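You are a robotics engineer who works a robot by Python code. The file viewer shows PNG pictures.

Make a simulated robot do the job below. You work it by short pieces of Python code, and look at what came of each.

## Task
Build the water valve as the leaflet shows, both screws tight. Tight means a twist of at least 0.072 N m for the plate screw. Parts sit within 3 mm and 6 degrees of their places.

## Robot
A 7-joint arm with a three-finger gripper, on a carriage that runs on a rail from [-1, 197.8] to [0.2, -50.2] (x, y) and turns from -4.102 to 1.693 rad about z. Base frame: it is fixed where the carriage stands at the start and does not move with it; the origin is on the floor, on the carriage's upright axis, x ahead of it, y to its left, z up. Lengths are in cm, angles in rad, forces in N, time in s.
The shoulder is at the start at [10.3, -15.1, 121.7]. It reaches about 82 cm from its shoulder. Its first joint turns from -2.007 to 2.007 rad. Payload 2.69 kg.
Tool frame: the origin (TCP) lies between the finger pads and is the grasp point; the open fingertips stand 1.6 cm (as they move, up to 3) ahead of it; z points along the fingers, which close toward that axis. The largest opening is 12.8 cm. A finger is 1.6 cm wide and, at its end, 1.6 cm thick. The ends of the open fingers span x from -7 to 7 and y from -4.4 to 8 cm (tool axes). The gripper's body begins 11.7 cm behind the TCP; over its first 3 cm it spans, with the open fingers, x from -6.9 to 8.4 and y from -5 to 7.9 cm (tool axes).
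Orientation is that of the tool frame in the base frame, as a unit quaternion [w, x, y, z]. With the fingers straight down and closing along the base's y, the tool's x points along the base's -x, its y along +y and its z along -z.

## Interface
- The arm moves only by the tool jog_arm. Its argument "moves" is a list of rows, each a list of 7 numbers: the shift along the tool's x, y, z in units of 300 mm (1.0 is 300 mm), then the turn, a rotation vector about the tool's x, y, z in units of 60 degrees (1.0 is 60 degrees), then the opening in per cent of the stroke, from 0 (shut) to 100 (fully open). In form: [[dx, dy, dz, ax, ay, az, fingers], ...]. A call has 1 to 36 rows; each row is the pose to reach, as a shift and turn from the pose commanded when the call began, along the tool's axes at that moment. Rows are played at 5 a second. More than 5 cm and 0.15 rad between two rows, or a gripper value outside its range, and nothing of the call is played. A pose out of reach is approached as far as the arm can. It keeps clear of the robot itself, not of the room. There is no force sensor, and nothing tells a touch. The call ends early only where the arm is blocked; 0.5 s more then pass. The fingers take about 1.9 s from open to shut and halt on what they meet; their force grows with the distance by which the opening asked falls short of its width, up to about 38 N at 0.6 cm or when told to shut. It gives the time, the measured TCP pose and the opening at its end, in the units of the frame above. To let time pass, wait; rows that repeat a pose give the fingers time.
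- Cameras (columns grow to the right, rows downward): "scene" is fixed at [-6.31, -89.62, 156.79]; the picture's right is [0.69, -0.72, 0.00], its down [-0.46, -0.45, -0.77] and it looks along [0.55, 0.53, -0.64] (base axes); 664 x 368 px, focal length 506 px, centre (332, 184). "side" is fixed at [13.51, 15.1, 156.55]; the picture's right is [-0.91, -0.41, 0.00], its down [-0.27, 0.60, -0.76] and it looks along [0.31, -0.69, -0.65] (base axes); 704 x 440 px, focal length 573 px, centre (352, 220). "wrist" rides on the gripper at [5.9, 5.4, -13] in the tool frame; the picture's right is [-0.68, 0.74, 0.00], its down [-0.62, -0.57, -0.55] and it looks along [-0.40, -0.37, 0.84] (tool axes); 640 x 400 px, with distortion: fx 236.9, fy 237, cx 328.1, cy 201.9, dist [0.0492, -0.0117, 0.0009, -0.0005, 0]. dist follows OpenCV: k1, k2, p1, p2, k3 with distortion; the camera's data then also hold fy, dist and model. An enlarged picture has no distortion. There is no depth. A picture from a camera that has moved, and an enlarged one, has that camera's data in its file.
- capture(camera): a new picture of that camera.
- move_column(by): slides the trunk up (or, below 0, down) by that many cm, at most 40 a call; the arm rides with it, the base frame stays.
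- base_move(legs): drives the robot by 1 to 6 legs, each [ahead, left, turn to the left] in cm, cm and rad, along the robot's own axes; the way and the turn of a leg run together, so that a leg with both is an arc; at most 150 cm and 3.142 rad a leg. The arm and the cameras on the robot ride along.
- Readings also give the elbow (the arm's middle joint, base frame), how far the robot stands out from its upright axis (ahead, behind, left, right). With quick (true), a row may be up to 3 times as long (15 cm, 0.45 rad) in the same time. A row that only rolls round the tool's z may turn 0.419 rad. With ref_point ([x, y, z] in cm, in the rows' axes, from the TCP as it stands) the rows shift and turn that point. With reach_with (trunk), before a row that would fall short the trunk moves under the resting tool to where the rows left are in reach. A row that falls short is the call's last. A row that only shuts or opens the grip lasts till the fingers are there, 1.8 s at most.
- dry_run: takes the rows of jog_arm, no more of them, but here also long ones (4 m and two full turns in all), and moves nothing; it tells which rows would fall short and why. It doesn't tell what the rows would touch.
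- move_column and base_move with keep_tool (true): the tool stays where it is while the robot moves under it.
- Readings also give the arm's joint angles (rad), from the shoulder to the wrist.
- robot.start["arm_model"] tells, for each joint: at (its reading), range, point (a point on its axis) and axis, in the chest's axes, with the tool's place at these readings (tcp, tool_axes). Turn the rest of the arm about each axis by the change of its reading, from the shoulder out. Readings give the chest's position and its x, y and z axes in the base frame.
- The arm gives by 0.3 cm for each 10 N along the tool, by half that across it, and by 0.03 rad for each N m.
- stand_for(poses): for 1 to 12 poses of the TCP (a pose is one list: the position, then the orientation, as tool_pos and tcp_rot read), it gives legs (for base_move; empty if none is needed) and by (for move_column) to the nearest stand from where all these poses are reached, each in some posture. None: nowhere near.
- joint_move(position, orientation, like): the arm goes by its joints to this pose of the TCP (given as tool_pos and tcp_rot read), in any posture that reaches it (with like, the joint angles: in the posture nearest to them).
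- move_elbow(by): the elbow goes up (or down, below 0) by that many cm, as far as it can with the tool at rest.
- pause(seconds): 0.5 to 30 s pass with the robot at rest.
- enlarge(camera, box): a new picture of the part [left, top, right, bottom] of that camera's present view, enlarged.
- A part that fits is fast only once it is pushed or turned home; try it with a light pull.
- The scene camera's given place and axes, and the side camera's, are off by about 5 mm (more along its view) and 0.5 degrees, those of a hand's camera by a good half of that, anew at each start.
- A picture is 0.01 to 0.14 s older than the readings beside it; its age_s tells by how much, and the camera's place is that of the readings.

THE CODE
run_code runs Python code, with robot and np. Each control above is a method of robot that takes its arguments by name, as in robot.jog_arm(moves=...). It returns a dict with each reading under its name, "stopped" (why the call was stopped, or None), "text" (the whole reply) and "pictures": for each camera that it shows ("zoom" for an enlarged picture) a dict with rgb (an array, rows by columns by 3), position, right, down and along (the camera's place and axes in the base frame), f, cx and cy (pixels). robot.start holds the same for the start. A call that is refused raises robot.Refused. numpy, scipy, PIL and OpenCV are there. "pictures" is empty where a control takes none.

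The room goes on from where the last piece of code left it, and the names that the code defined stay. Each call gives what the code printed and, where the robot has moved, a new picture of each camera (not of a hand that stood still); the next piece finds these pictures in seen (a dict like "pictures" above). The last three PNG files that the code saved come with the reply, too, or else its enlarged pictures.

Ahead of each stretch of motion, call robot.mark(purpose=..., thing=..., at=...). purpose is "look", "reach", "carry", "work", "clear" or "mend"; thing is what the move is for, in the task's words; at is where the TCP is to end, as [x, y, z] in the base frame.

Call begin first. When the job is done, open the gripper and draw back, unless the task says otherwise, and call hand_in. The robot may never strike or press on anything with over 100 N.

Request:
begin()

```text
The code runs in /workdir/runs/start0.
t: 0.0
tool_pos: [18.98, -47.83, 118.73]
tcp_rot: [0.0, 0.0, 1.0, 0.0]
gripper_width: 12.83
joint angles: [1.292, 0.017, 0.255, 1.628, -0.435, 1.494, -1.744]
elbow: [13.18, -25.45, 150.72]
trunk travel left (down, up): [-85.4, 13.6]
robot x, y, heading: [0.07, 0.03, -0.002]
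stands out: [27.1, 21.8, 218.9, 71.2]
chest position: [0.04, -0.06, 123.78]
chest axes: [[1.0, 0.0, 0.0], [0.0, 1.0, 0.0], [0.0, 0.0, 1.0]]
at 0 s; pictures: scene, wrist, side
```

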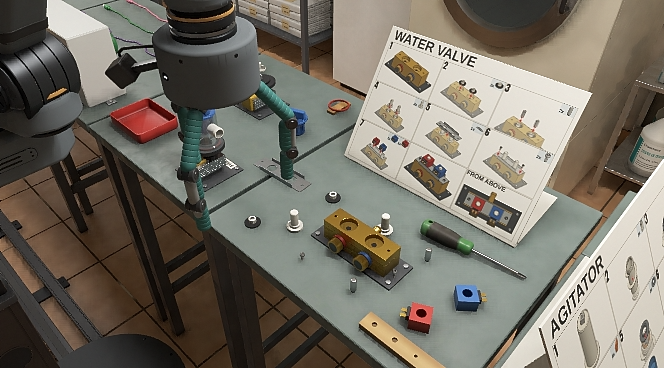

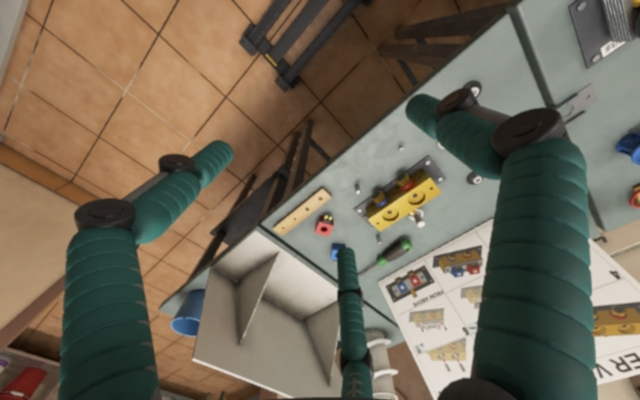

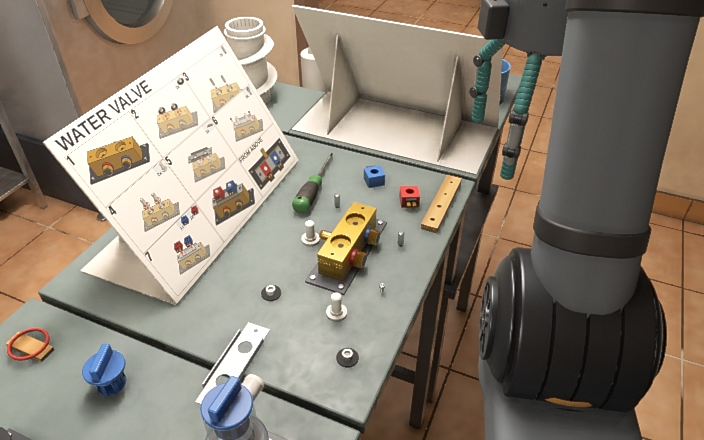

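```python
from PIL import Image
import json
print({k:(v if k!='pictures' else None) for k,v in robot.start.items()})
def sv(p,name): Image.fromarray(np.asarray(p['rgb']).astype('uint8')).save(name)
def enl(cam,box,name):
    r=robot.enlarge(camera=cam,box=box); p=r['pictures']['zoom']; sv(p,name); return p
p=enl('scene',[340,20,600,250],'a.png')
print({k:(v if k!='rgb' else v.shape) for k,v in p.items()})
p=enl('side',[40,20,310,310],'b.png')
```

```text
{'stopped': None, 'text': 't: 0.0\ntool_pos: [18.98, -47.83, 118.73]\ntcp_rot: [0.0, 0.0, 1.0, 0.0]\ngripper_width: 12.83\njoint angles: [1.292, 0.017, 0.255, 1.628, -0.435, 1.494, -1.744]\nelbow: [13.18, -25.45, 150.72]\ntrunk travel left (down, up): [-85.4, 13.6]\nrobot x, y, heading: [0.07, 0.03, -0.002]\nstands out: [27.1, 21.8, 218.9, 71.2]\nchest position: [0.04, -0.06, 123.78]\nchest axes: [[1.0, 0.0, 0.0], [0.0, 1.0, 0.0], [0.0, 0.0, 1.0]]', 't': 0.0, 'tool_pos': [18.98, -47.83, 118.73], 'tcp_rot': [0.0, 0.0, 1.0, 0.0], 'gripper_width': 12.83, 'joint angles': [1.292, 0.017, 0.255, 1.628, -0.435, 1.494, -1.744], 'elbow': [13.18, -25.45, 150.72], 'trunk travel left (down, up)': [-85.4, 13.6], 'robot x, y, heading': [0.07, 0.03, -0.002], 'stands out': [27.1, 21.8, 218.9, 71.2], 'chest position': [0.04, -0.06, 123.78], 'chest axes': [[1.0, 0.0, 0.0], [0.0, 1.0, 0.0], [0.0, 0.0, 1.0]], 'pictures': None, 'arm_model': {'at': [1.29137, 0.01745, 0.25482, 1.62857, -0.43389, 1.49435, -1.74271], 'range': [[-1.95477, 1.95477], [-2.35619, 2.35619], [-0.31416, 2.70526], [0.03491, 2.56563], [-2.86234, 2.86234], [-2.86234, 2.86234], [-3.00197, 3.00197]], 'point': [[6.0, 0.0, -10.0], [10.33, -15.09, -2.0], [10.33, -15.09, 0.0], [13.08, -25.37, 26.91], [15.2, -33.27, 27.95], [19.11, -47.83, 23.08], [19.11, -47.83, 16.08]], 'axis':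 [[0.0, 0.0, -1.0], [0.0, 0.0, -1.0], [0.9659, 0.2589, 0.0], [0.9659, 0.2589, 0.0], [0.2464, -0.9191, -0.3075], [0.8532, -0.1482, -0.5002], [0.0, 0.0, -1.0]], 'slides': [False, False, False, False, False, False, False], 'tcp': [19.11, -47.83, -4.92], 'tool_axes': [[-1.0, 0.0, 0.0], [0.0, 1.0, 0.0], [0.0, 0.0, -1.0]]}}
{'position': array([ -6.31, -89.62, 156.79]), 'right': array([ 0.693 , -0.7209,  0.    ]), 'down': array([-0.4629, -0.445 , -0.7666]), 'along': array([ 0.5527,  0.5312, -0.6421]), 'f': 808.9, 'cx': 132.8, 'cy': 262.4, 'age_s': 0.044, 'rgb': (368, 664, 3)}
at 0 s; pictures: a.png, b.png
```

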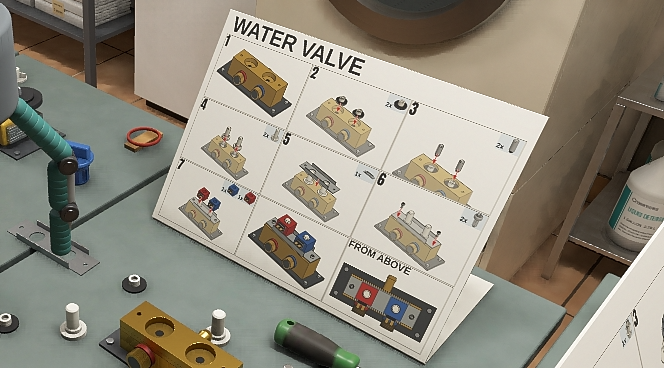

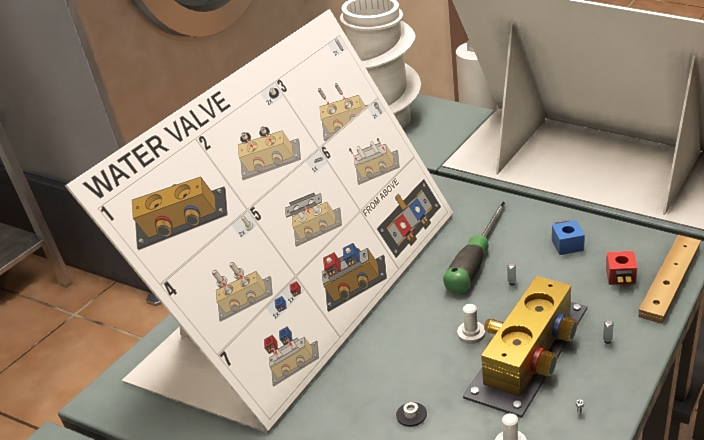

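```python
def montage(ps,name,cols=2):
    ims=[np.asarray(p['rgb']).astype('uint8') for p in ps]
    h=max(i.shape[0] for i in ims); w=max(i.shape[1] for i in ims)
    rows=(len(ims)+cols-1)//cols
    M=np.zeros((rows*h,cols*w,3),'uint8')
    for k,i in enumerate(ims): M[(k//cols)*h:(k//cols)*h+i.shape[0],(k%cols)*w:(k%cols)*w+i.shape[1]]=i
    Image.fromarray(M).save(name)
def z(cam,cx,cy,w):
    h=w*368/664 if cam=='scene' else w*440/704 if cam=='side' else w*400/640
    return robot.enlarge(camera=cam,box=[cx-w/2,cy-h/2,cx+w/2,cy+h/2])['pictures']['zoom']
montage([z('scene',415,68,110),z('scene',475,94,110),z('scene',535,122,110),z('scene',400,112,110)],'a.png')
montage([z('scene',455,137,110),z('scene',515,162,110),z('scene',385,150,110),z('scene',435,175,110)],'b.png')
montage([z('scene',490,203,110),z('side',265,165,117)],'c.png')
```

```text
at 0 s; pictures: a.png, b.png, c.png
```

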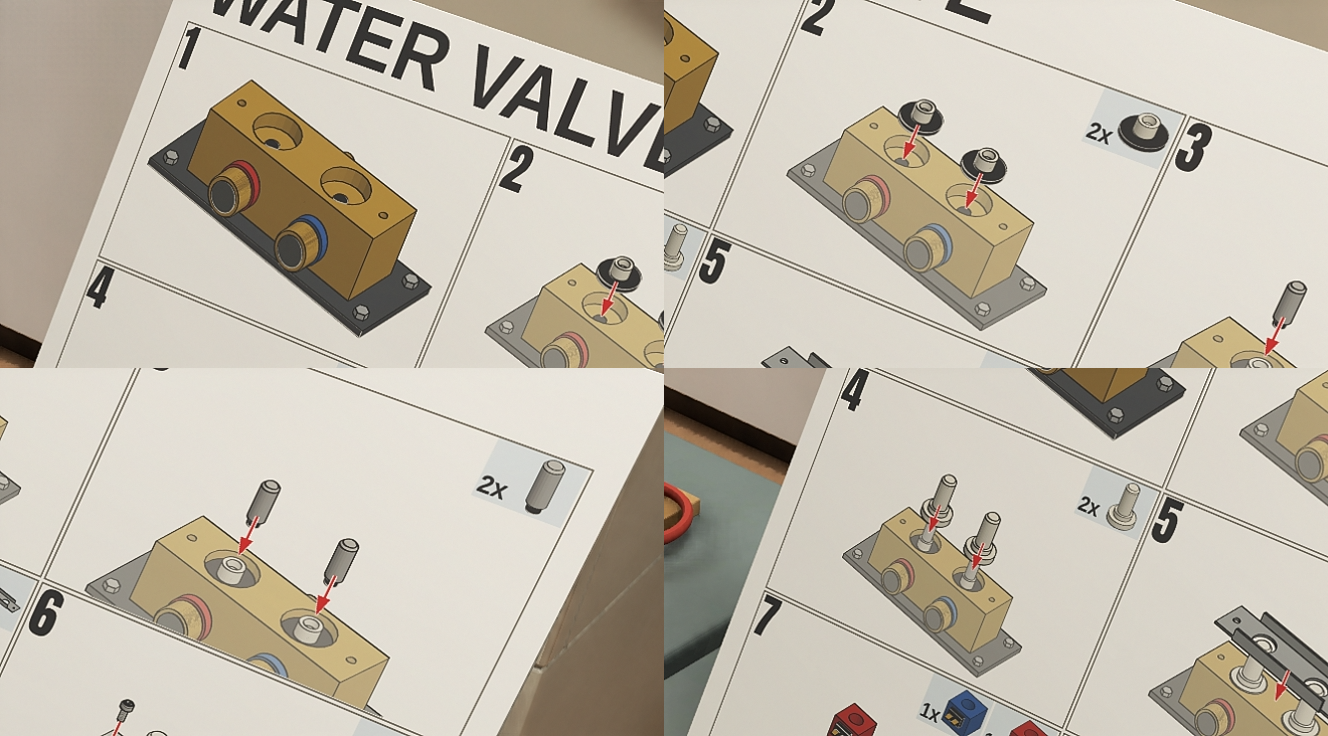

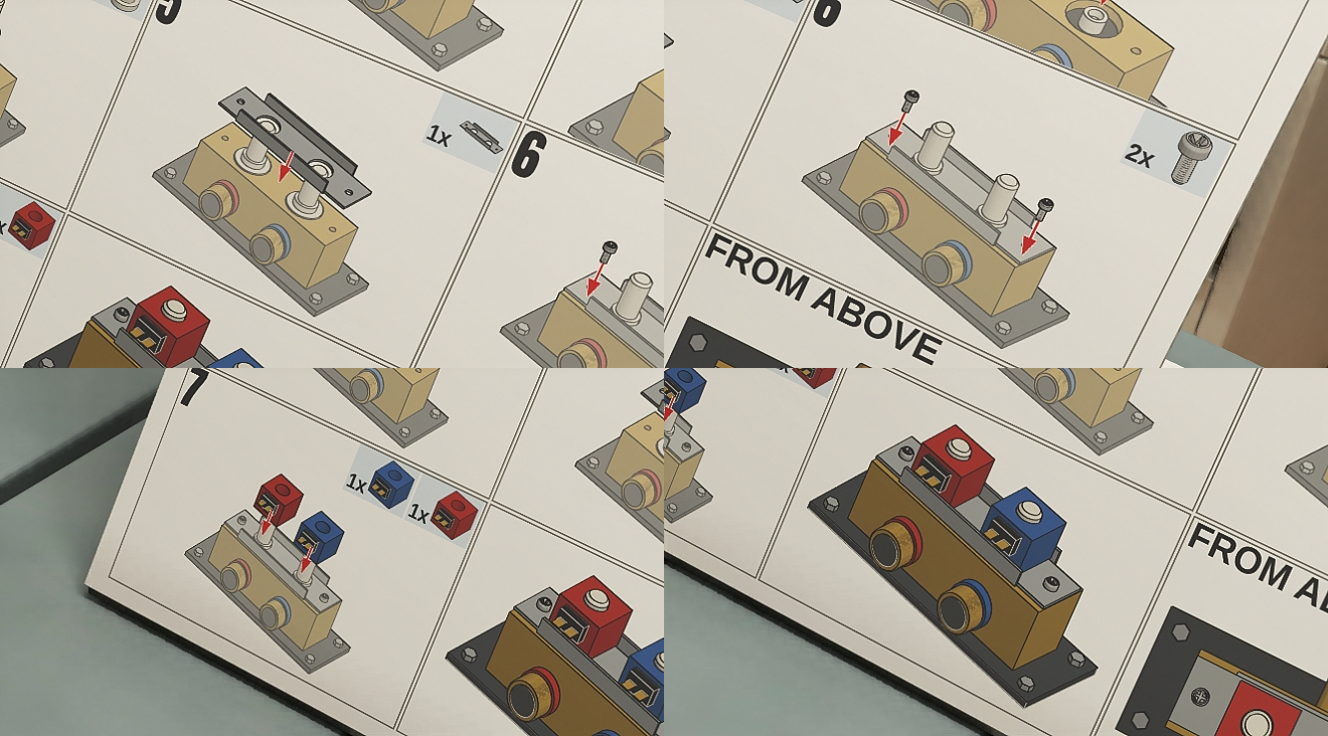

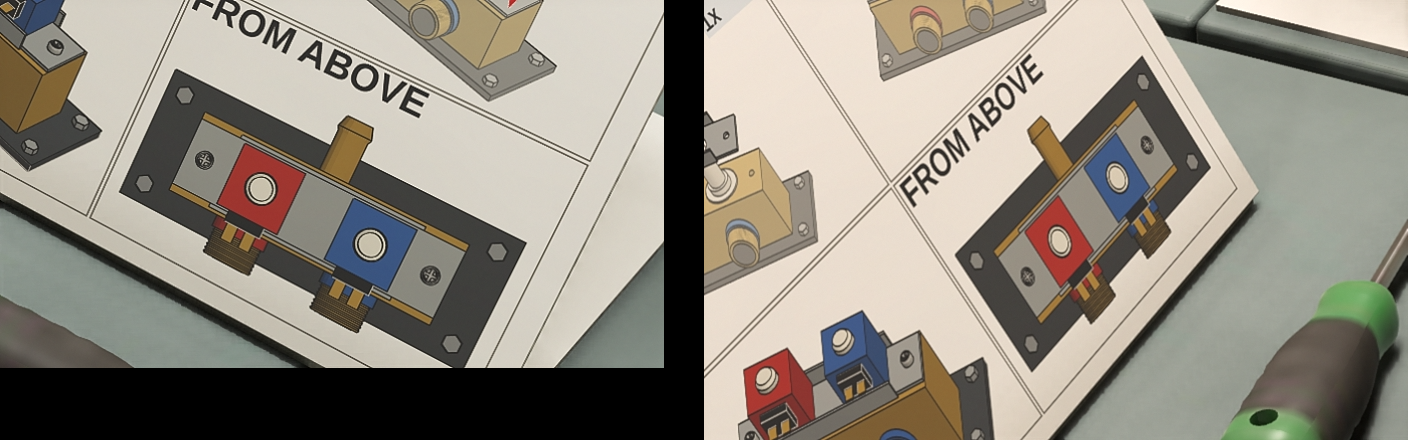

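```python
montage([z('scene',365,243,110),z('side',350,243,150),z('scene',290,215,110),z('side',335,320,150)],'a.png')
montage([z('scene',445,305,110),z('side',400,195,150),z('scene',280,172,110),z('side',240,365,150)],'b.png')
montage([z('scene',470,250,130),z('side',325,190,150),z('scene',400,335,110),z('scene',325,275,110)],'c.png')
```

```text
at 0 s; pictures: a.png, b.png, c.png
```

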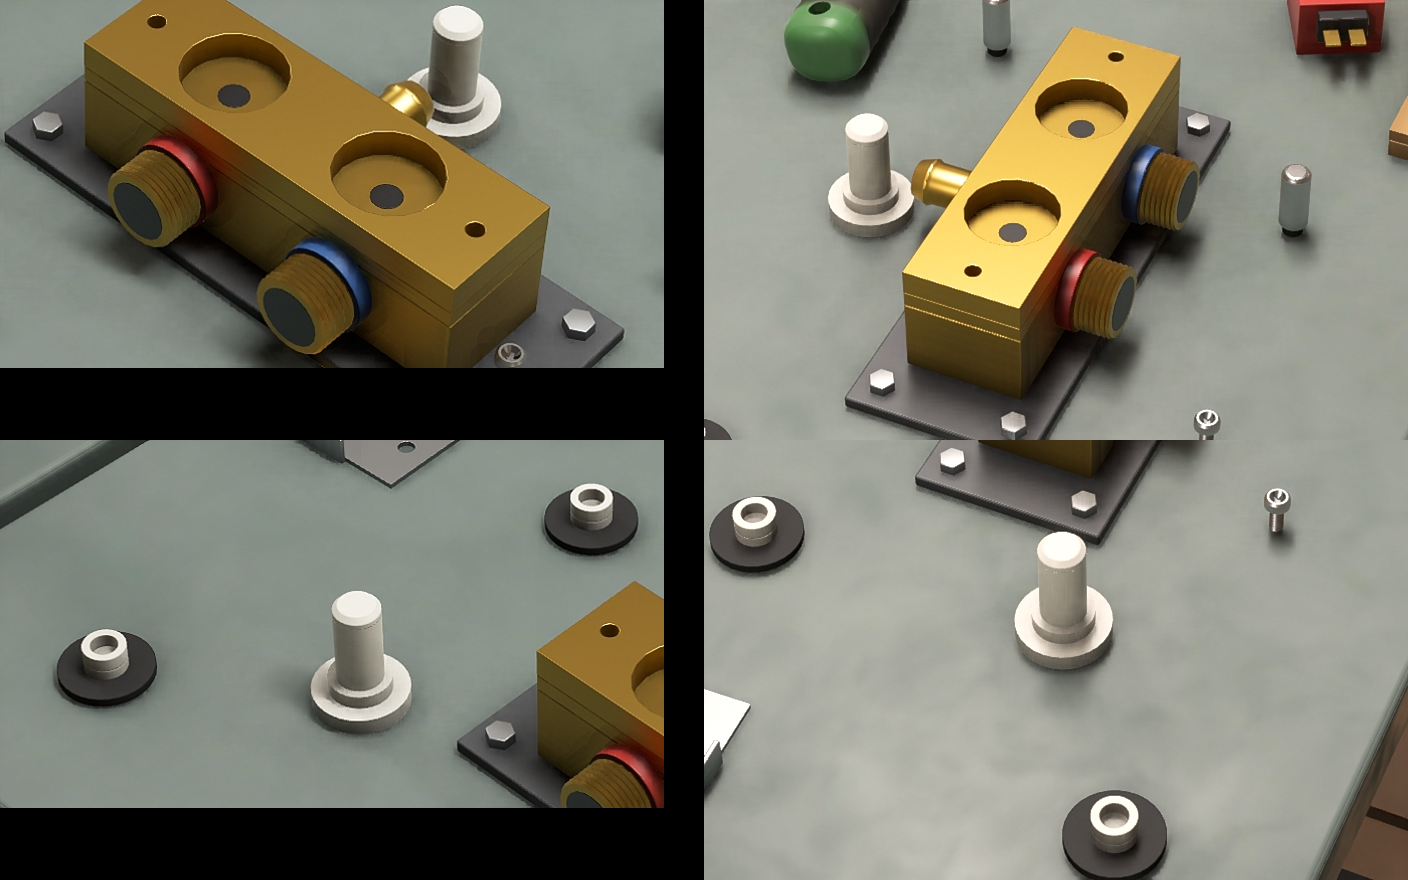

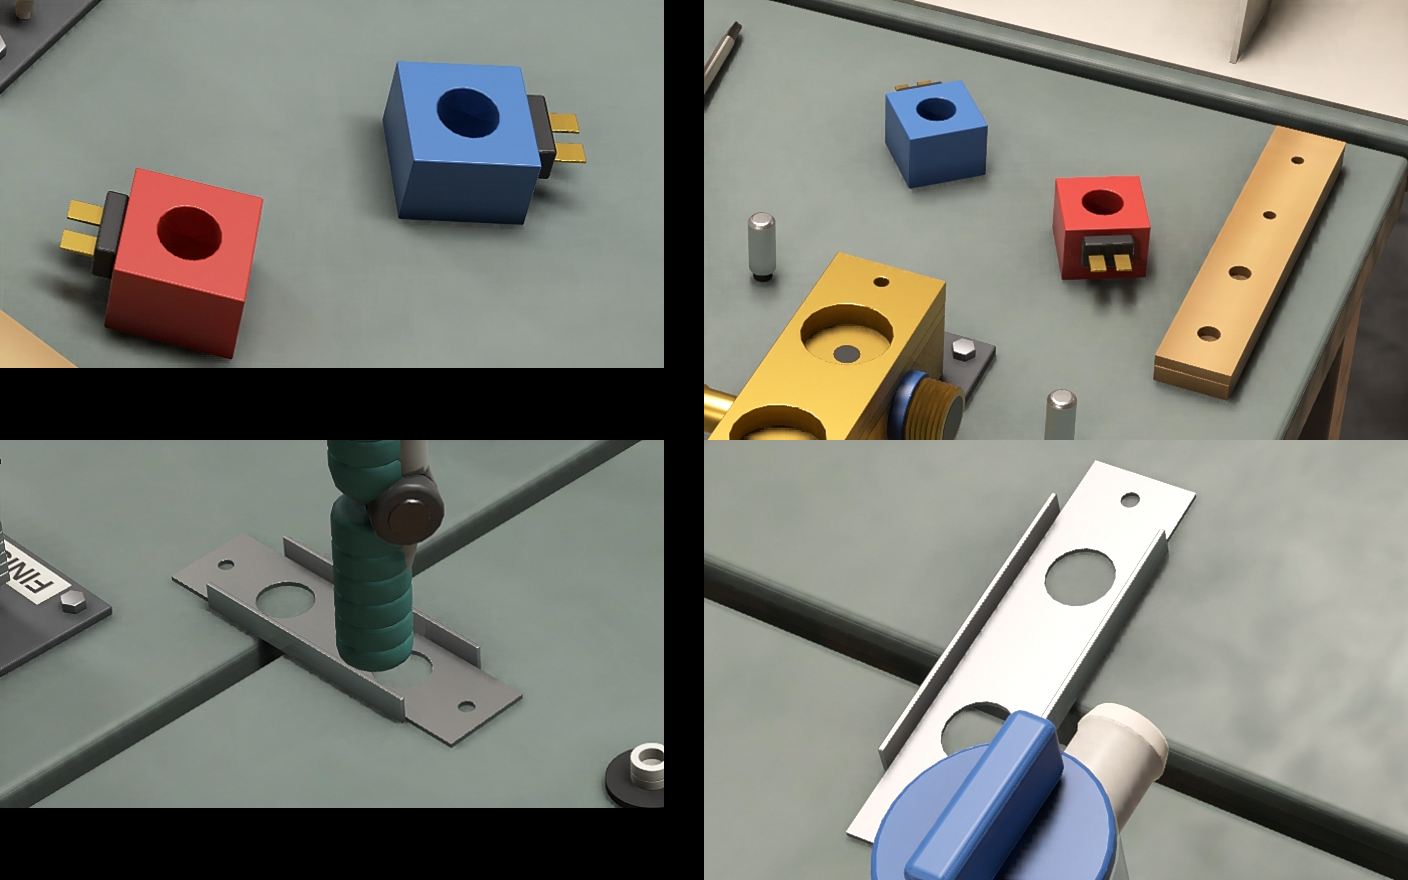

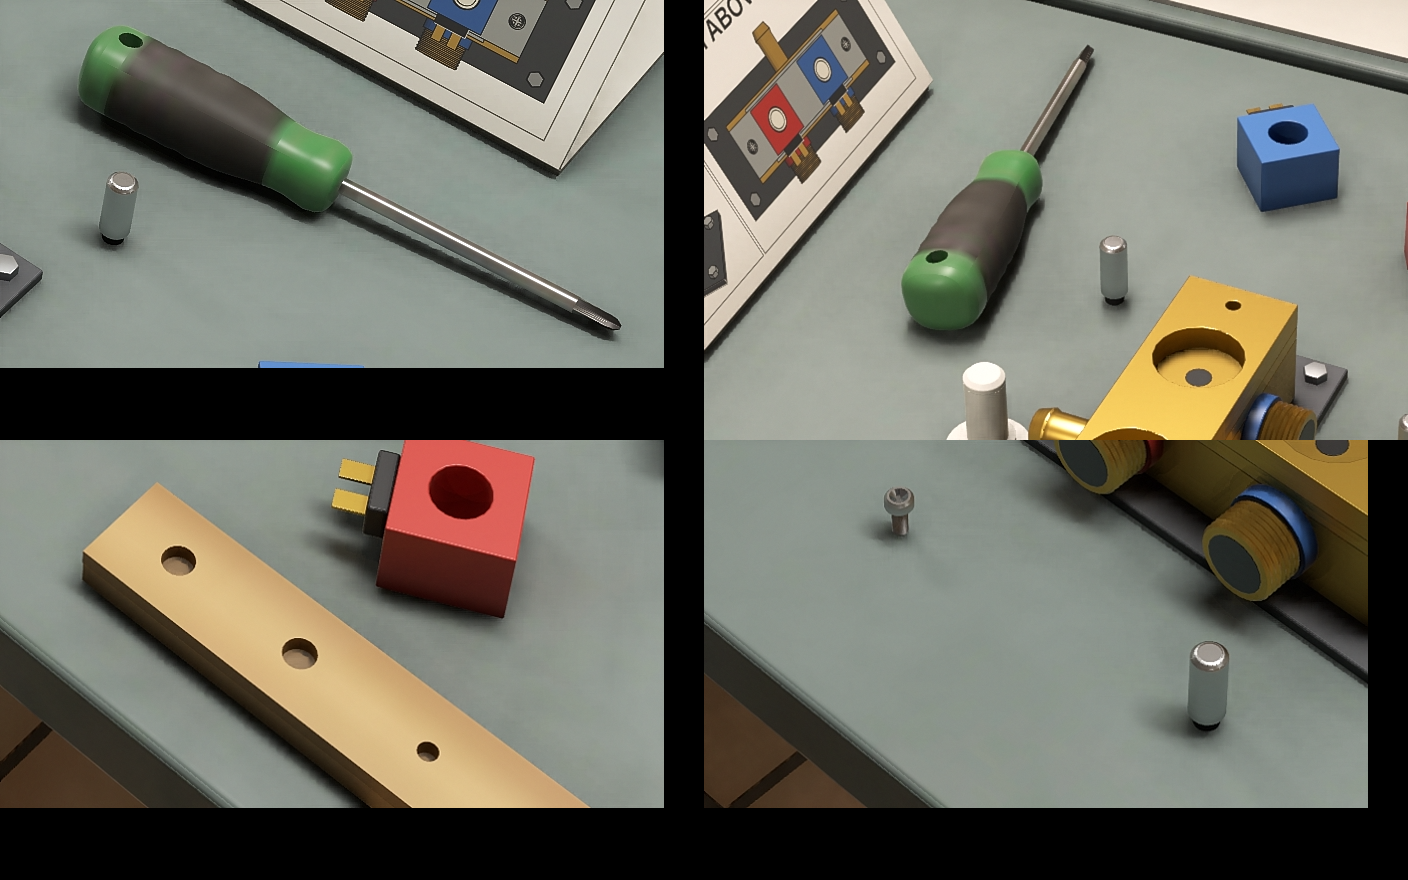

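```python
montage([z('scene',395,270,60),z('side',365,205,80),z('scene',205,200,130),z('side',500,120,220)],'a.png')
montage([z('wrist',400,200,160),z('wrist',320,200,640),z('wrist',350,250,200),z('wrist',470,140,200)],'b.png')
for c in ['scene','side','wrist']:
    print(c,{k:v for k,v in robot.start['pictures'][c].items() if k!='rgb'})
```

```text
scene {'position': array([ -6.31, -89.62, 156.79]), 'right': array([ 0.693 , -0.7209,  0.    ]), 'down': array([-0.4629, -0.445 , -0.7666]), 'along': array([ 0.5527,  0.5312, -0.6421]), 'f': 505.5, 'cx': 332.0, 'cy': 184.0, 'age_s': 0.044}
side {'position': array([ 13.51,  15.1 , 156.55]), 'right': array([-0.9127, -0.4086,  0.    ]), 'down': array([-0.2664,  0.5951, -0.7582]), 'along': array([ 0.3098, -0.692 , -0.652 ]), 'f': 572.7, 'cx': 352.0, 'cy': 220.0, 'age_s': 0.02}
wrist {'position': array([ 13.11, -42.39, 131.74]), 'right': array([ 0.6765,  0.7365, -0.0011]), 'down': array([ 0.6163, -0.5653,  0.5483]), 'along': array([ 0.4031, -0.3716, -0.8363]), 'f': 236.9, 'cx': 328.1, 'cy': 201.9, 'fy': 237.0, 'dist': array([ 0.0492, -0.0117,  0.0009, -0.0005,  0.    ]), 'model': 'radial', 'age_s': 0.016}
at 0 s; pictures: a.png, b.png
```

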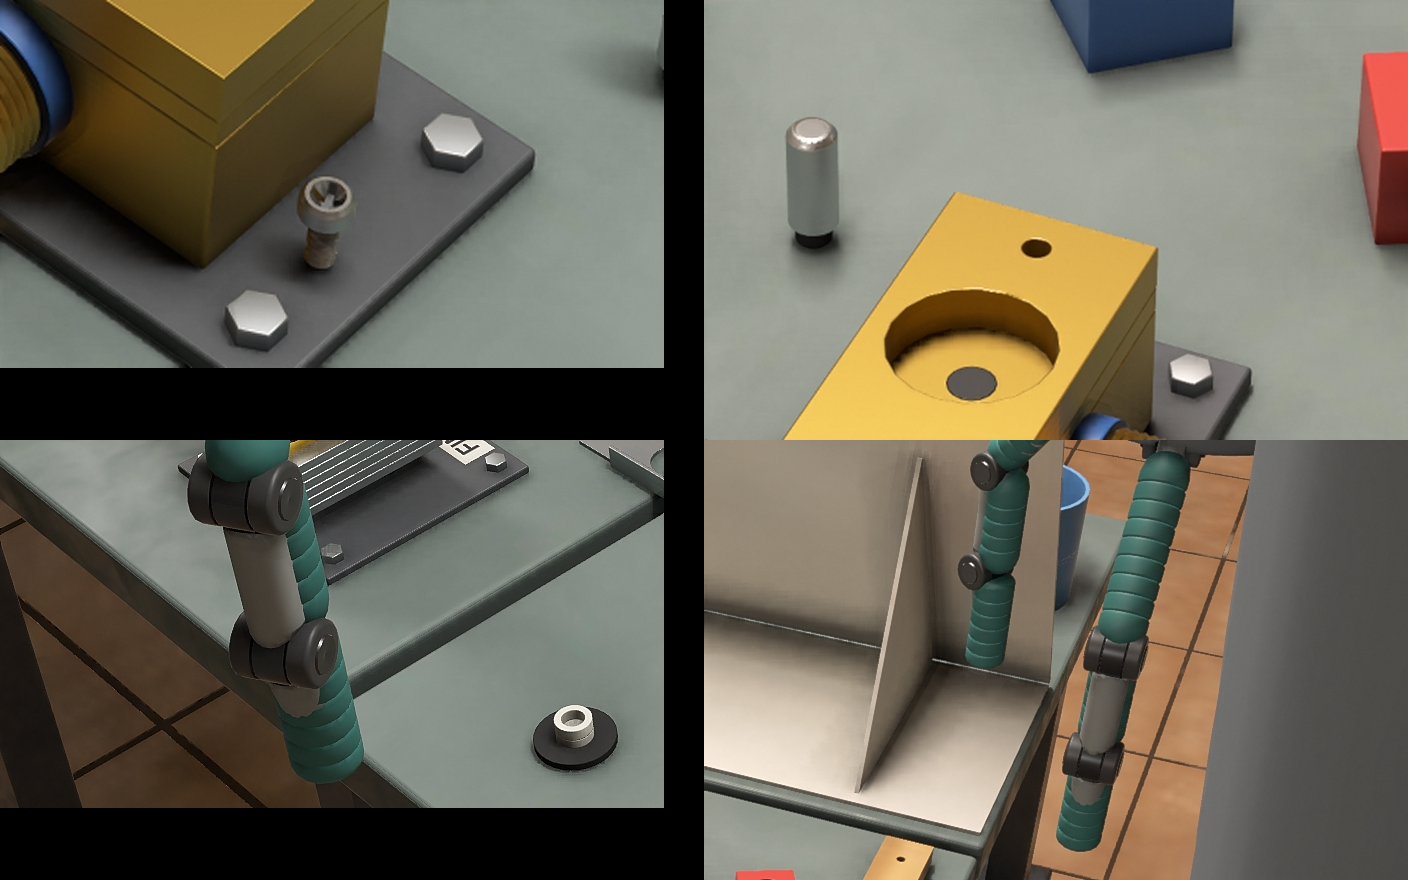

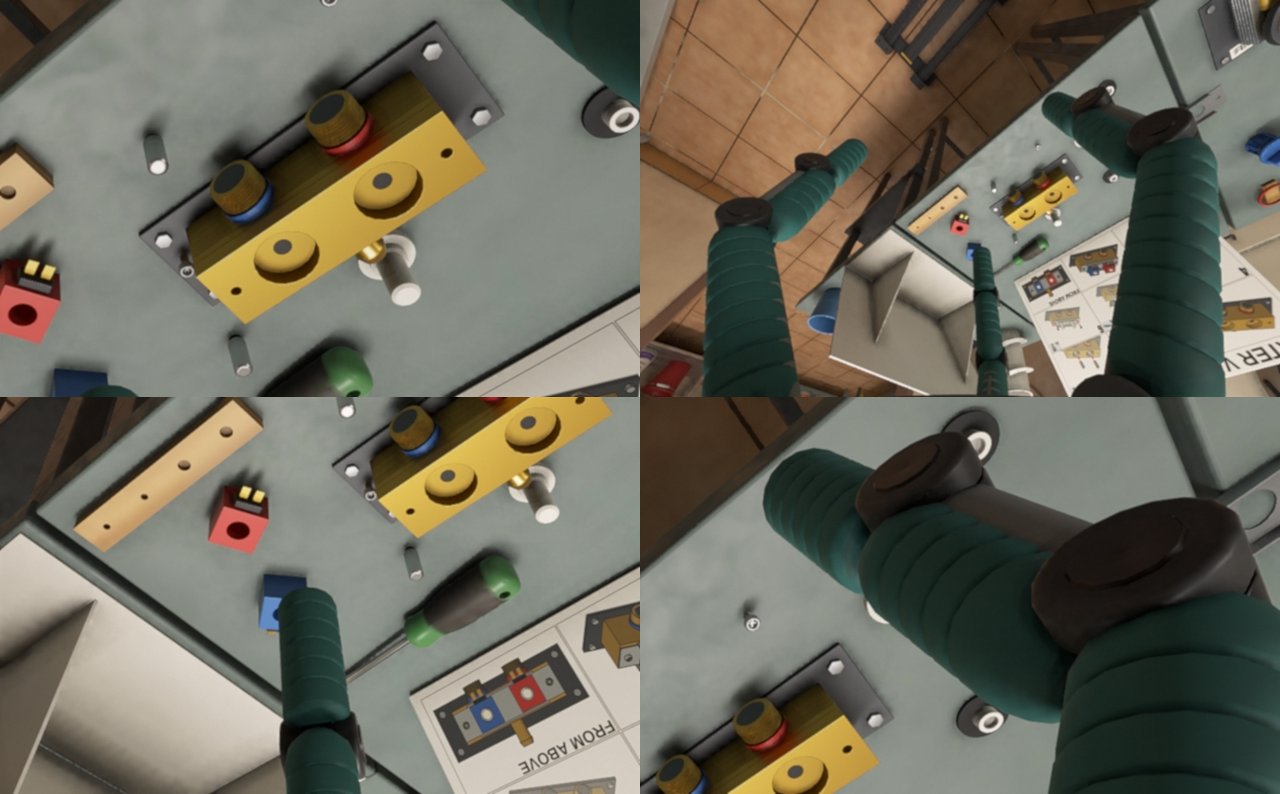

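```python
lib = r'''
import numpy as np, cv2
from PIL import Image, ImageDraw
from scipy.spatial.transform import Rotation as Rot, Slerp
from scipy.optimize import least_squares
from scipy.ndimage import map_coordinates, gaussian_filter
np.set_printoptions(precision=3,suppress=True,linewidth=160)
A=lambda *a: np.array(a[0] if len(a)==1 else a,float)
CAL={'scene':np.zeros(6),'side':np.zeros(6),'wrist':np.zeros(6)}   # shift (cm) and turn (rad) in the camera's own axes
def campose(p,cal=None):
    R=np.stack([p['right'],p['down'],p['along']],1).astype(float)
    U,_,Vt=np.linalg.svd(R); R=U@Vt
    c=(cal or CAL)[p['cam']]
    return A(p['position'])+R@c[:3], R@Rot.from_rotvec(c[3:]).as_matrix()
def proj(p,X,cal=None):
    o,R=campose(p,cal); Y=(np.atleast_2d(A(X))-o)@R
    x=Y[:,0]/Y[:,2]; y=Y[:,1]/Y[:,2]
    if p.get('dist') is not None:
        k1,k2,p1,p2,k3=p['dist']; r2=x*x+y*y; g=1+k1*r2+k2*r2**2+k3*r2**3
        x,y=x*g+2*p1*x*y+p2*(r2+2*x*x), y*g+p1*(r2+2*y*y)+2*p2*x*y
    uv=np.stack([p['f']*x+p['cx'],p.get('fy',p['f'])*y+p['cy']],1)
    return uv if np.ndim(X)>1 else uv[0]
def ray(p,u,v,cal=None):
    o,R=campose(p,cal)
    x=(u-p['cx'])/p['f']; y=(v-p['cy'])/p.get('fy',p['f'])
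    if p.get('dist') is not None:
        x,y=cv2.undistortPoints(np.array([[[x,y]]],float),np.eye(3),A(p['dist']))[0,0]
    d=R@A(x,y,1); return o,d/np.linalg.norm(d)
def onz(p,u,v,zz):
    o,d=ray(p,u,v); return o+d*(zz-o[2])/d[2]
def tri(obs,cal=None):
    M=np.zeros((3,3)); b=np.zeros(3); rs=[ray(p,u,v,cal) for p,u,v in obs]
    for o,d in rs:
        Q=np.eye(3)-np.outer(d,d); M+=Q; b+=Q@o
    X=np.linalg.solve(M,b)
    return X,A([np.linalg.norm(np.cross(X-o,d)) for o,d in rs])
'''
open('lib.py','w').write(lib); exec(lib)
S0={c:dict(robot.start['pictures'][c],cam=c) for c in ['scene','side','wrist']}
pts={'red pocket':((350,224),(341,241)),'blue pocket':((375,243),(355,219)),'dia1':((252,218),(347,354)),'dia2':((333,194),(271,289)),
'tube1':((294,211),(336,296)),'tube2':((386,215),(309,223)),'pl1':((353,281),(401,233)),'pl2':((429,250),(337,196)),'screw1':((302,254),(382,285)),
'red':((421,313),(410,190)),'blue':((468,293),(374,171)),'platehole':((302,186),(256,331)),'sdtip':((526,278),(332,153))}
for k,(a,b) in pts.items():
    X,e=tri([(S0['scene'],*a),(S0['side'],*b)]); print(k,X,e,proj(S0['wrist'],X))
q=z('wrist',400,200,160); print({k:v for k,v in q.items() if k!='rgb'},q['rgb'].shape)
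q=z('scene',400,200,100); print({k:v for k,v in q.items() if k!='rgb'},q['rgb'].shape)
```

```text
red pocket [ 43.068 -46.815  92.886] [0.168 0.168] [416.023 200.187]
blue pocket [ 43.087 -52.899  92.632] [0.4 0.4] [389.509 216.434]
dia1 [ 34.107 -29.507  89.068] [0.181 0.181] [474.147  92.8  ]
dia2 [ 50.174 -35.844  89.042] [0.249 0.249] [477.629 180.653]
tube1 [ 39.012 -36.35   92.06 ] [0.189 0.189] [455.871 148.5  ]
tube2 [ 50.275 -49.437  92.031] [0.273 0.273] [422.02  225.983]
pl1 [ 35.321 -54.797  90.768] [0.361 0.361] [357.512 193.17 ]
pl2 [ 49.831 -59.729  90.614] [0.305 0.305] [379.888 244.185]
screw1 [ 34.287 -43.469  89.448] [0.286 0.286] [401.122 150.67 ]
red [ 37.967 -66.709  90.802] [0.368 0.368] [323.434 231.38 ]
blue [ 46.556 -69.819  90.582] [0.35 0.35] [338.204 257.373]
platehole [ 48.501 -28.417  87.9  ] [0.305 0.305] [509.946 148.287]
sdtip [ 57.997 -74.672  88.552] [0.442 0.442] [351.997 282.02 ]
{'position': array([ 13.11, -42.39, 131.74]), 'right': array([ 0.676,  0.737, -0.001]), 'down': array([ 0.616, -0.565,  0.548]), 'along': array([ 0.403, -0.372, -0.836]), 'f': 942.7, 'cx': 38.8, 'cy': 206.1, 'age_s': 0.016} (397, 640, 3)
{'position': array([ -6.31, -89.62, 156.79]), 'right': array([ 0.693, -0.721,  0.   ]), 'down': array([-0.463, -0.445, -0.767]), 'along': array([ 0.553,  0.531, -0.642]), 'f': 3356.8, 'cx': -119.5, 'cy': 77.8, 'age_s': 0.044} (368, 664, 3)
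at 0 s; pictures: 034_zoom.png, 035_zoom.png
```

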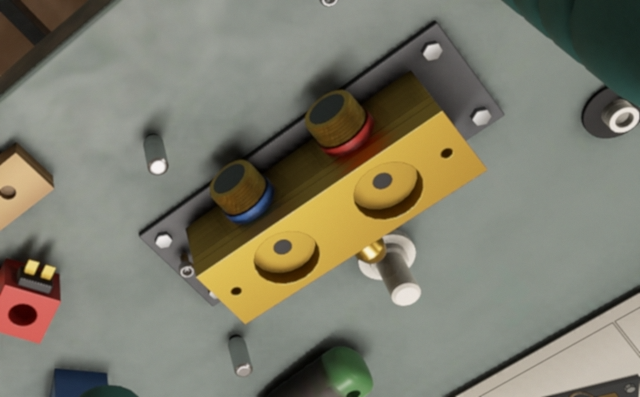

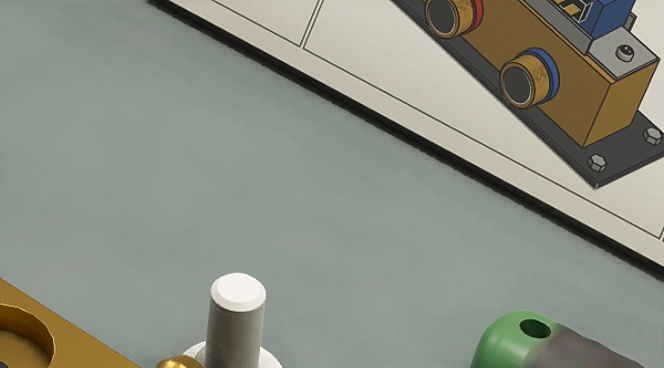

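```python
import time
lib2 = r'''
SZ={'scene':(664,368),'side':(704,440),'wrist':(640,400)}
NOW={}
def refresh():
    for c in ['scene','side','wrist']:
        if c not in NOW or c=='wrist':
            r=robot.capture(camera=c); NOW[c]=dict(r['pictures'][c],cam=c)
def zoom(cam,cx,cy,k=6):
    W,H=SZ[cam]; w=W/k; h=H/k
    cx=min(max(cx,w/2),W-w/2); cy=min(max(cy,h/2),H-h/2)
    r=robot.enlarge(camera=cam,box=[float(cx-w/2),float(cy-h/2),float(cx+w/2),float(cy+h/2)])
    p=dict(r['pictures']['zoom'],cam=cam); p['dist']=None; p['tp']=r.get('tool_pos'); p['tq']=r.get('tcp_rot')
    return p
def look(cam,X,k=6):
    u,v=proj(NOW[cam],A(X)); return zoom(cam,u,v,k)
def gimg(p,s=0.8):
    if p.get('_s')!=s:
        p['_g']=np.stack([gaussian_filter(np.asarray(p['rgb'])[:,:,i].astype(float),s) for i in range(3)],2); p['_s']=s
    return p['_g']
def edges(p,uv,n,win,pol=0,thr=2.0,sig=None):
    g=gimg(p); ts=np.arange(-win-1,win+1.01,0.25)
    P=uv[:,None,:]+ts[None,:,None]*n[:,None,:]-0.5
    V=np.stack([map_coordinates(g[:,:,i],[P[...,1],P[...,0]],order=1,mode='nearest') for i in range(3)],2)
    D=(V[:,8:]-V[:,:-8])/2.; t=ts[4:-4]
    m=np.sqrt((D**2).mean(2))
    if pol: m=m*(D.mean(2)*pol>0)
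    mw=m*np.exp(-0.5*(t/(sig or win))**2)
    i=mw.argmax(1); out=np.zeros(len(uv)); ok=np.zeros(len(uv),bool)
    H,W=g.shape[:2]
    for j,k in enumerate(i):
        if k==0 or k==len(t)-1 or m[j,k]<thr: continue
        if not(3<uv[j,0]<W-3 and 3<uv[j,1]<H-3): continue
        lo=max(0,k-5); hi=min(len(t),k+6); w=np.clip(m[j,lo:hi]-0.6*m[j,k],0,None)
        out[j]=(w*t[lo:hi]).sum()/w.sum(); ok[j]=True
    return uv+out[:,None]*n,ok
def circ(X,r,a0=0,a1=360,n=60):
    t=np.radians(np.linspace(a0,a1,n,endpoint=(a1-a0)<360))
    return A(X)+r*np.stack([np.cos(t),np.sin(t),0*t],1)
def vaz(p,X):
    o,_=campose(p); return np.degrees(np.arctan2(X[1]-o[1],X[0]-o[0]))
def seg(a,b,n=20): return A(a)+np.linspace(0,1,n)[:,None]*(A(b)-A(a))
def sil(p,a,b,r,side,n=16):
    o,_=campose(p); ax=A(b)-A(a); w=np.cross(A(a)-o,ax); w/=np.linalg.norm(w)
    return seg(A(a)+side*r*w,A(b)+side*r*w,n)
def normals(uv):
    d=np.gradient(uv,axis=0); d/=np.linalg.norm(d,axis=1)[:,None]+1e-12
    return np.stack([-d[:,1],d[:,0]],1)
def rapid(model,x0,wins=(7,4,2.5,2.5),prior=None,thr=2.0):
    """model(x)-> list of (pic, Nx3 curve, polarity)"""
    x=A(x0).copy(); xp=x.copy()
    for win in wins:
        ob=[]
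        for p,C,pol in model(x):
            uv=proj(p,C); n=normals(uv); e,ok=edges(p,uv,n,win,pol,thr); ob.append((e,n,ok))
        def res(y):
            r=[((proj(p,C)-e)*n).sum(1)[ok] for (p,C,pol),(e,n,ok) in zip(model(y),ob)]
            if prior is not None: r.append((y-xp)/A(prior))
            return np.concatenate(r)
        s=least_squares(res,x,loss='cauchy',f_scale=max(0.5,win/5),x_scale=0.1); x=s.x
    r=s.fun; tot=sum(len(o[2]) for o in ob)
    return x,dict(med=round(float(np.median(abs(r))),2),inl=round(float((abs(r)<1).sum()/tot),2),ob=ob)
def fitcirc(p,X,r,arc=None,pol=0,wins=(8,4,2.5,2.5),fixr=False):
    a=vaz(p,X); a0,a1=(0,360) if arc is None else (a+arc[0],a+arc[1])
    m=lambda x:[(p,circ([x[0],x[1],X[2]],x[2],a0,a1),pol)]
    x,i=rapid(m,[X[0],X[1],r],wins,prior=[10,10,1e-4 if fixr else 10])
    return A(x[0],x[1],X[2]),x[2],i
def draw(p,curves=(),pts=(),box=None,s=1,col=(255,0,255)):
    im=Image.fromarray(np.asarray(p['rgb']).astype('uint8'))
    if box is None: box=(0,0,im.width,im.height)
    box=[int(round(b)) for b in box]
    im=im.crop(box); im=im.resize((int(im.width*s),int(im.height*s)),Image.BICUBIC); d=ImageDraw.Draw(im)
    for C in curves:
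        uv=(proj(p,C)-A(box[:2]))*s
        for u,v in uv: d.rectangle([u-1,v-1,u,v],fill=col)
    for X in pts:
        u,v=(proj(p,A(X))-A(box[:2]))*s
        d.line([u-4,v,u+4,v],fill=(0,255,0)); d.line([u,v-4,u,v+4],fill=(0,255,0))
    return im
def around(p,X,hw,hh=None):
    u,v=proj(p,A(X)); hh=hh or hw; return (u-hw,v-hh,u+hw,v+hh)
def sheet(ims,name,cols=2):
    ims=[i if isinstance(i,Image.Image) else draw(i) for i in ims]
    w=max(i.width for i in ims); h=max(i.height for i in ims); rows=(len(ims)+cols-1)//cols
    M=Image.new('RGB',(w*cols,h*rows))
    for k,i in enumerate(ims): M.paste(i,((k%cols)*w,(k//cols)*h))
    M.save(name)
'''
open('lib2.py','w').write(lib2); exec(lib2)
NOW.update(S0)
t0=time.time()
B={c:look(c,[43,-50,92],k) for c,k in [('scene',5.5),('side',5),('wrist',6)]}
print(time.time()-t0, B['scene']['tp'],B['scene']['tq'])
for c,n in zip(B,'abc'): draw(B[c],s=2).save(n+'.png')
```

```text
2.038034677505493 None None
at 0 s; pictures: a.png, b.png, c.png
```

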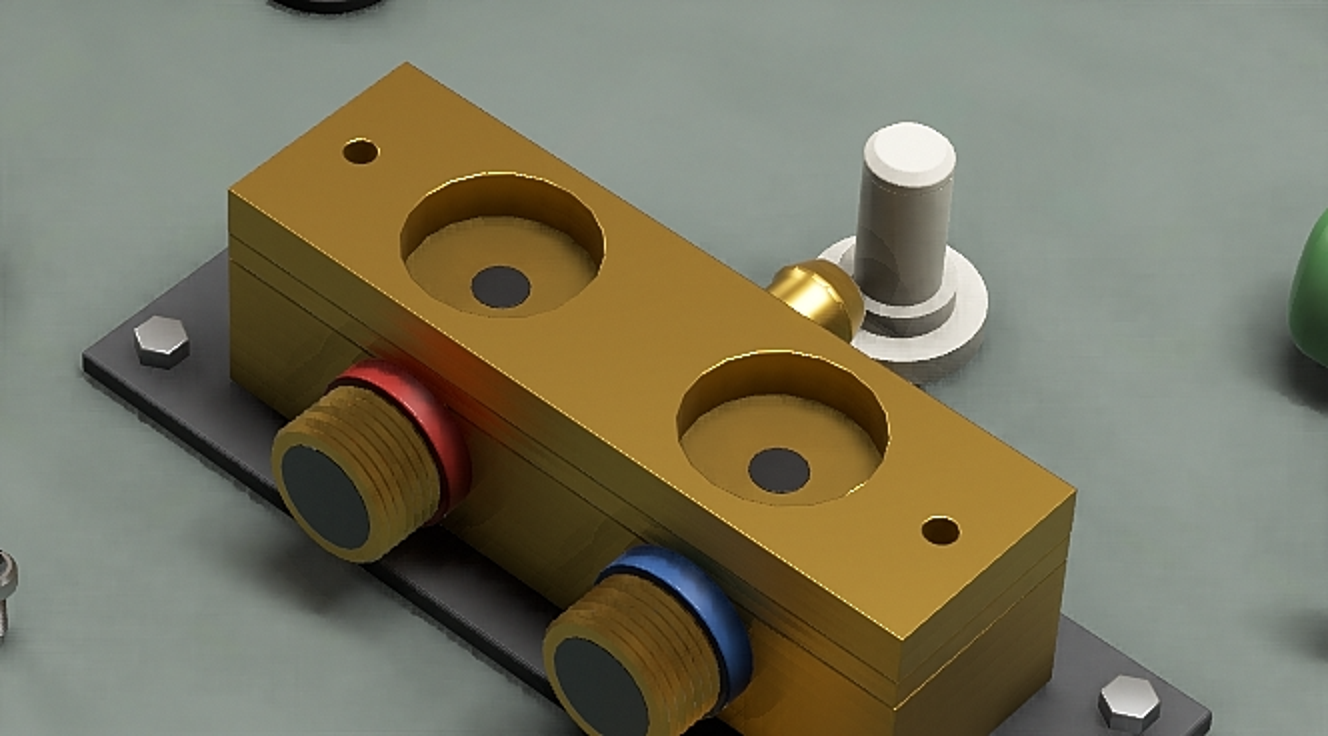

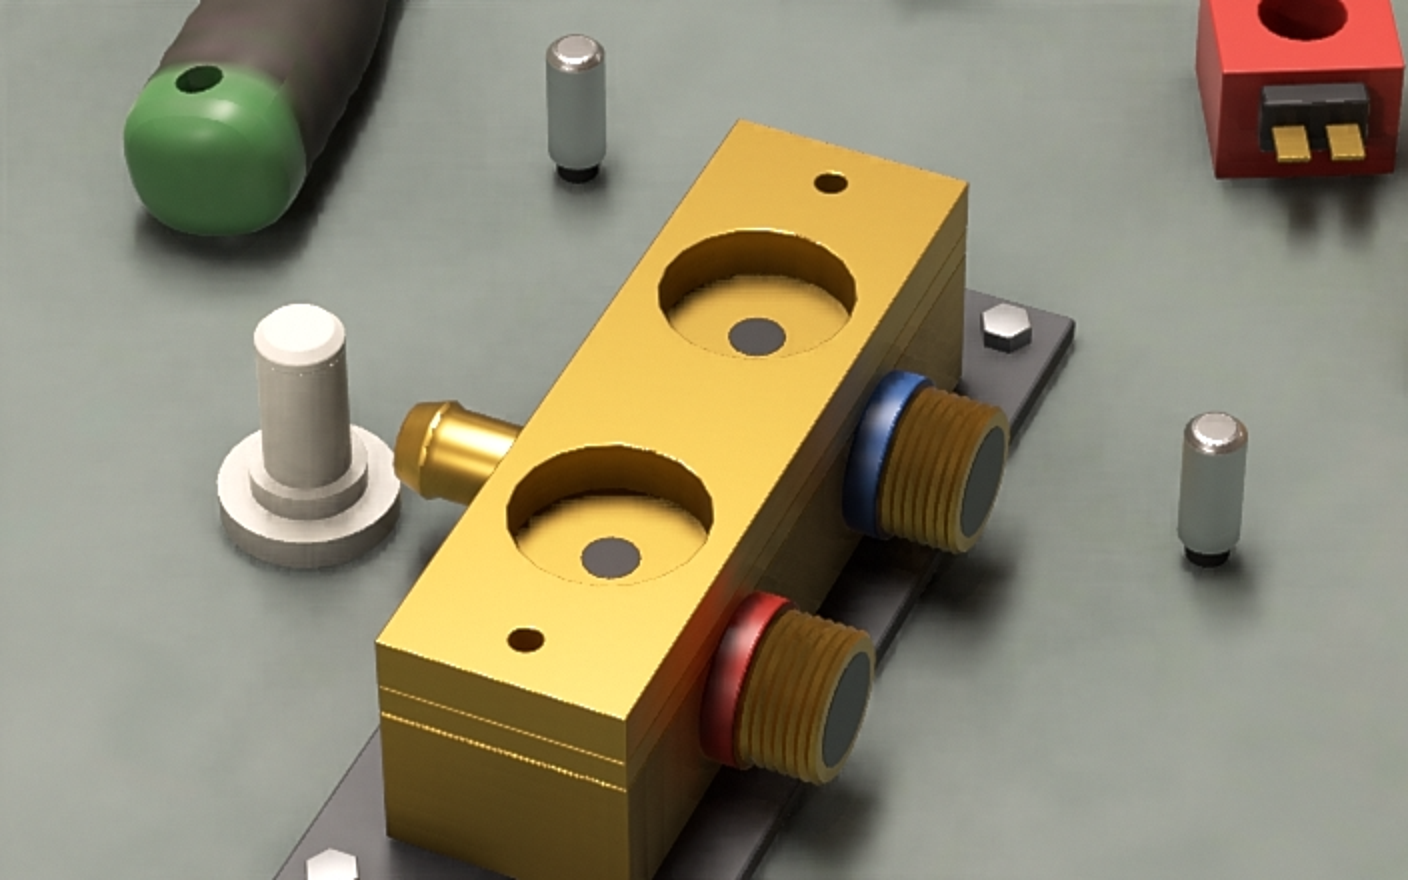

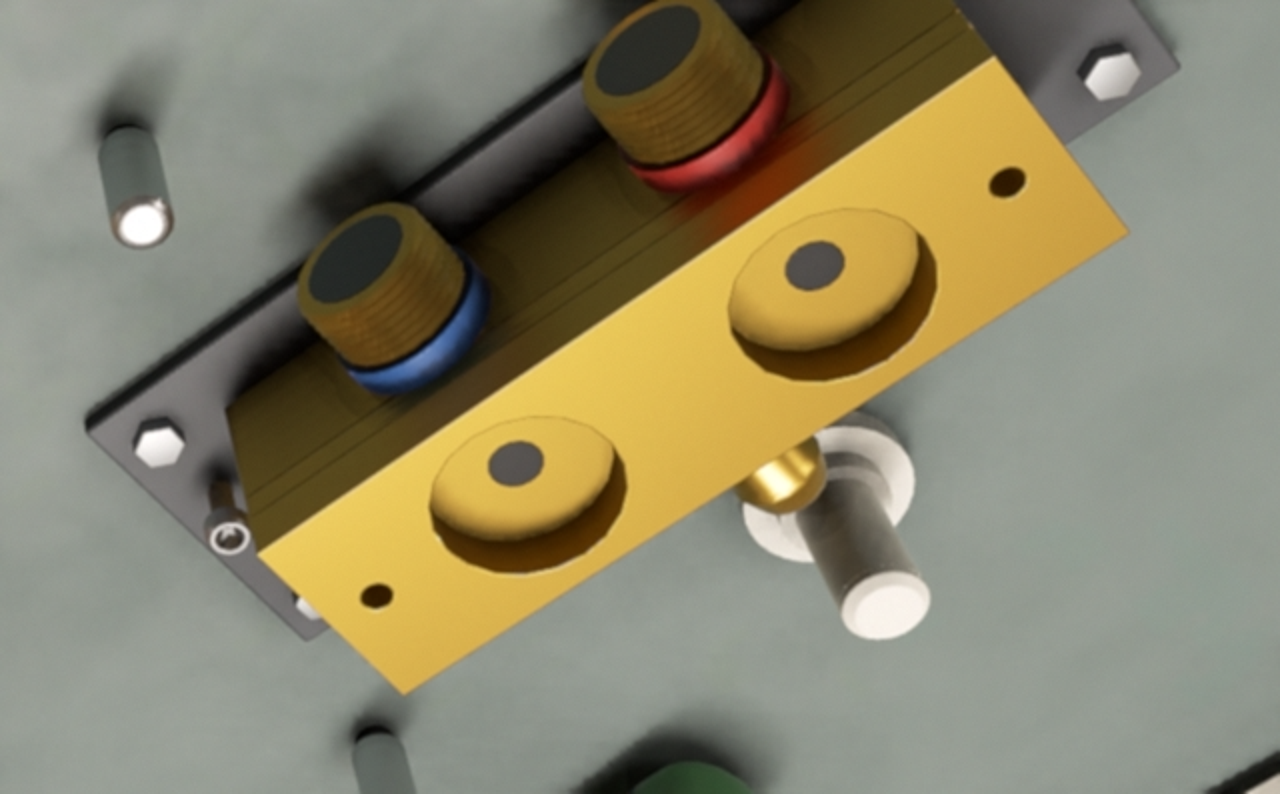

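```python
picks={'hR':((361,151),(526,639),(1007,182),0.28),'hB':((941,530),(830,182),(377,596),0.28),
'dR':((501,287),(611,558),(815,265),0.45),'dB':((779,470),(757,336),(516,463),0.45),
'pR':((503,244),(610,514),(833,294),1.55),'pB':((783,427),(757,293),(528,495),1.55)}
OBS=[]  # (name,pic,u,v)
ims=[]
for k,v in picks.items():
    ob=[(B[c],u/2,w/2) for c,(u,w) in zip(['scene','side','wrist'],v[:3])]
    X,e=tri(ob); rr=[]
    for p,u,w in ob:
        Y,r,i=fitcirc(p,onz(p,u,w,X[2]),v[3],wins=(4,3,2,2)); OBS.append((k,p,*proj(p,Y))); rr.append((round(r,3),i['med'],i['inl']))
    print(k,X,e,rr)
def bundle(OBS,extra=None,sig=0.5,verbose=True):
    names=sorted({o[0] for o in OBS}); X0=np.array([tri([o[1:] for o in OBS if o[0]==n])[0] for n in names]); ix={n:i for i,n in enumerate(names)}
    cams=['scene','side','wrist']
    pr=np.array([.4,.4,.7,.007,.007,.007]*2+[.25,.25,.4,.004,.004,.004])
    def un(x): return {c:x[6*i:6*i+6] for i,c in enumerate(cams)},x[18:].reshape(-1,3)
    def res(x):
        cal,X=un(x); r=[(proj(p,X[ix[n]],cal)-A(u,v))/sig for n,p,u,v in OBS]
        if extra: r.append(extra(cal,{n:X[i] for n,i in ix.items()}))
        return np.concatenate(r+[x[:18]/pr])
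    s=least_squares(res,np.concatenate([CAL[c] for c in cams]+[X0.ravel()]),loss='soft_l1',f_scale=2,x_scale='jac')
    cal,X=un(s.x); CAL.update(cal); P={n:X[i] for n,i in ix.items()}
    if verbose:
        for c in cams: print(c,CAL[c][:3],np.degrees(CAL[c][3:]))
        for n in names: print(n,P[n],' '.join('%s %.1f'%(p['cam'][:2],np.linalg.norm(proj(p,P[n])-A(u,v))) for m,p,u,v in OBS if m==n))
    return P
P=bundle(OBS)
G={'dia1':(34.107,-29.507,89.068),'dia2':(50.174,-35.844,89.042),'tube1':(39.012,-36.35,92.06),'tube2':(50.275,-49.437,92.03),'pl1':(35.32,-54.8,90.77),'pl2':(49.83,-59.73,90.6),'screw1':(34.29,-43.47,89.45),'red':(37.97,-66.7,90.8),'blue':(46.56,-69.8,90.6),'ph':(48.5,-28.4,87.9)}
PZ={k:{c:look(c,X) for c in ['scene','side','wrist']} for k,X in G.items()}
ks=list(G)
sheet([draw(PZ[k][c],pts=[G[k]],box=around(PZ[k][c],G[k],75),s=2) for c in ['scene','side','wrist'] for k in ks[:5]],'a.png',5)
sheet([draw(PZ[k][c],pts=[G[k]],box=around(PZ[k][c],G[k],75),s=2) for c in ['scene','side','wrist'] for k in ks[5:]],'b.png',5)
```

```text
hR [ 42.94  -43.442  92.795] [0.199 0.34  0.162] [(np.float64(0.278), 0.08, 1.05), (np.float64(0.286), 0.12, 1.05), (np.float64(0.275), 0.09, 1.05)]
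hB [ 42.991 -55.812  92.832] [0.213 0.388 0.199] [(np.float64(0.281), 0.11, 1.05), (np.float64(0.282), 0.13, 1.05), (np.float64(0.272), 0.08, 1.05)]
dR [ 42.949 -46.628  91.813] [0.209 0.345 0.164] [(np.float64(0.493), 0.08, 1.05), (np.float64(0.495), 0.09, 1.05), (np.float64(0.484), 0.04, 1.05)]
dB [ 42.966 -52.615  91.845] [0.214 0.374 0.186] [(np.float64(0.494), 0.07, 1.05), (np.float64(0.496), 0.06, 1.05), (np.float64(0.483), 0.05, 1.05)]
pR [ 42.95  -46.621  92.783] [0.191 0.357 0.195] [(np.float64(1.665), 0.14, 1.05), (np.float64(1.705), 0.23, 1.02), (np.float64(1.676), 0.22, 1.05)]
pB [ 42.971 -52.613  92.809] [0.199 0.377 0.203] [(np.float64(1.667), 0.18, 1.03), (np.float64(1.702), 0.22, 0.98), (np.float64(1.678), 0.15, 1.05)]
scene [ 0.016 -0.019 -0.03 ] [0.062 0.039 0.037]
side [0.02  0.112 0.103] [-0.216  0.068  0.11 ]
wrist [-0.002  0.03  -0.052] [-0.027  0.    -0.048]
dB [ 43.008 -52.554  91.639] sc 0.0 si 0.1 wr 0.1
dR [ 42.995 -46.552  91.628] sc 0.0 si 0.1 wr 0.1
hB [ 43.017 -55.757  92.618] sc 0.1 si 0.0 wr 0.1
hR [ 42.987 -43.352  92.596] sc 0.1 si 0.0 wr 0.1
pB [ 43.005 -52.55   92.589] sc 0.1 si 0.1 wr 0.3
pR [ 42.993 -46.546  92.576] sc 0.1 si 0.0 wr 0.2
at 0 s; pictures: a.png, b.png
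```

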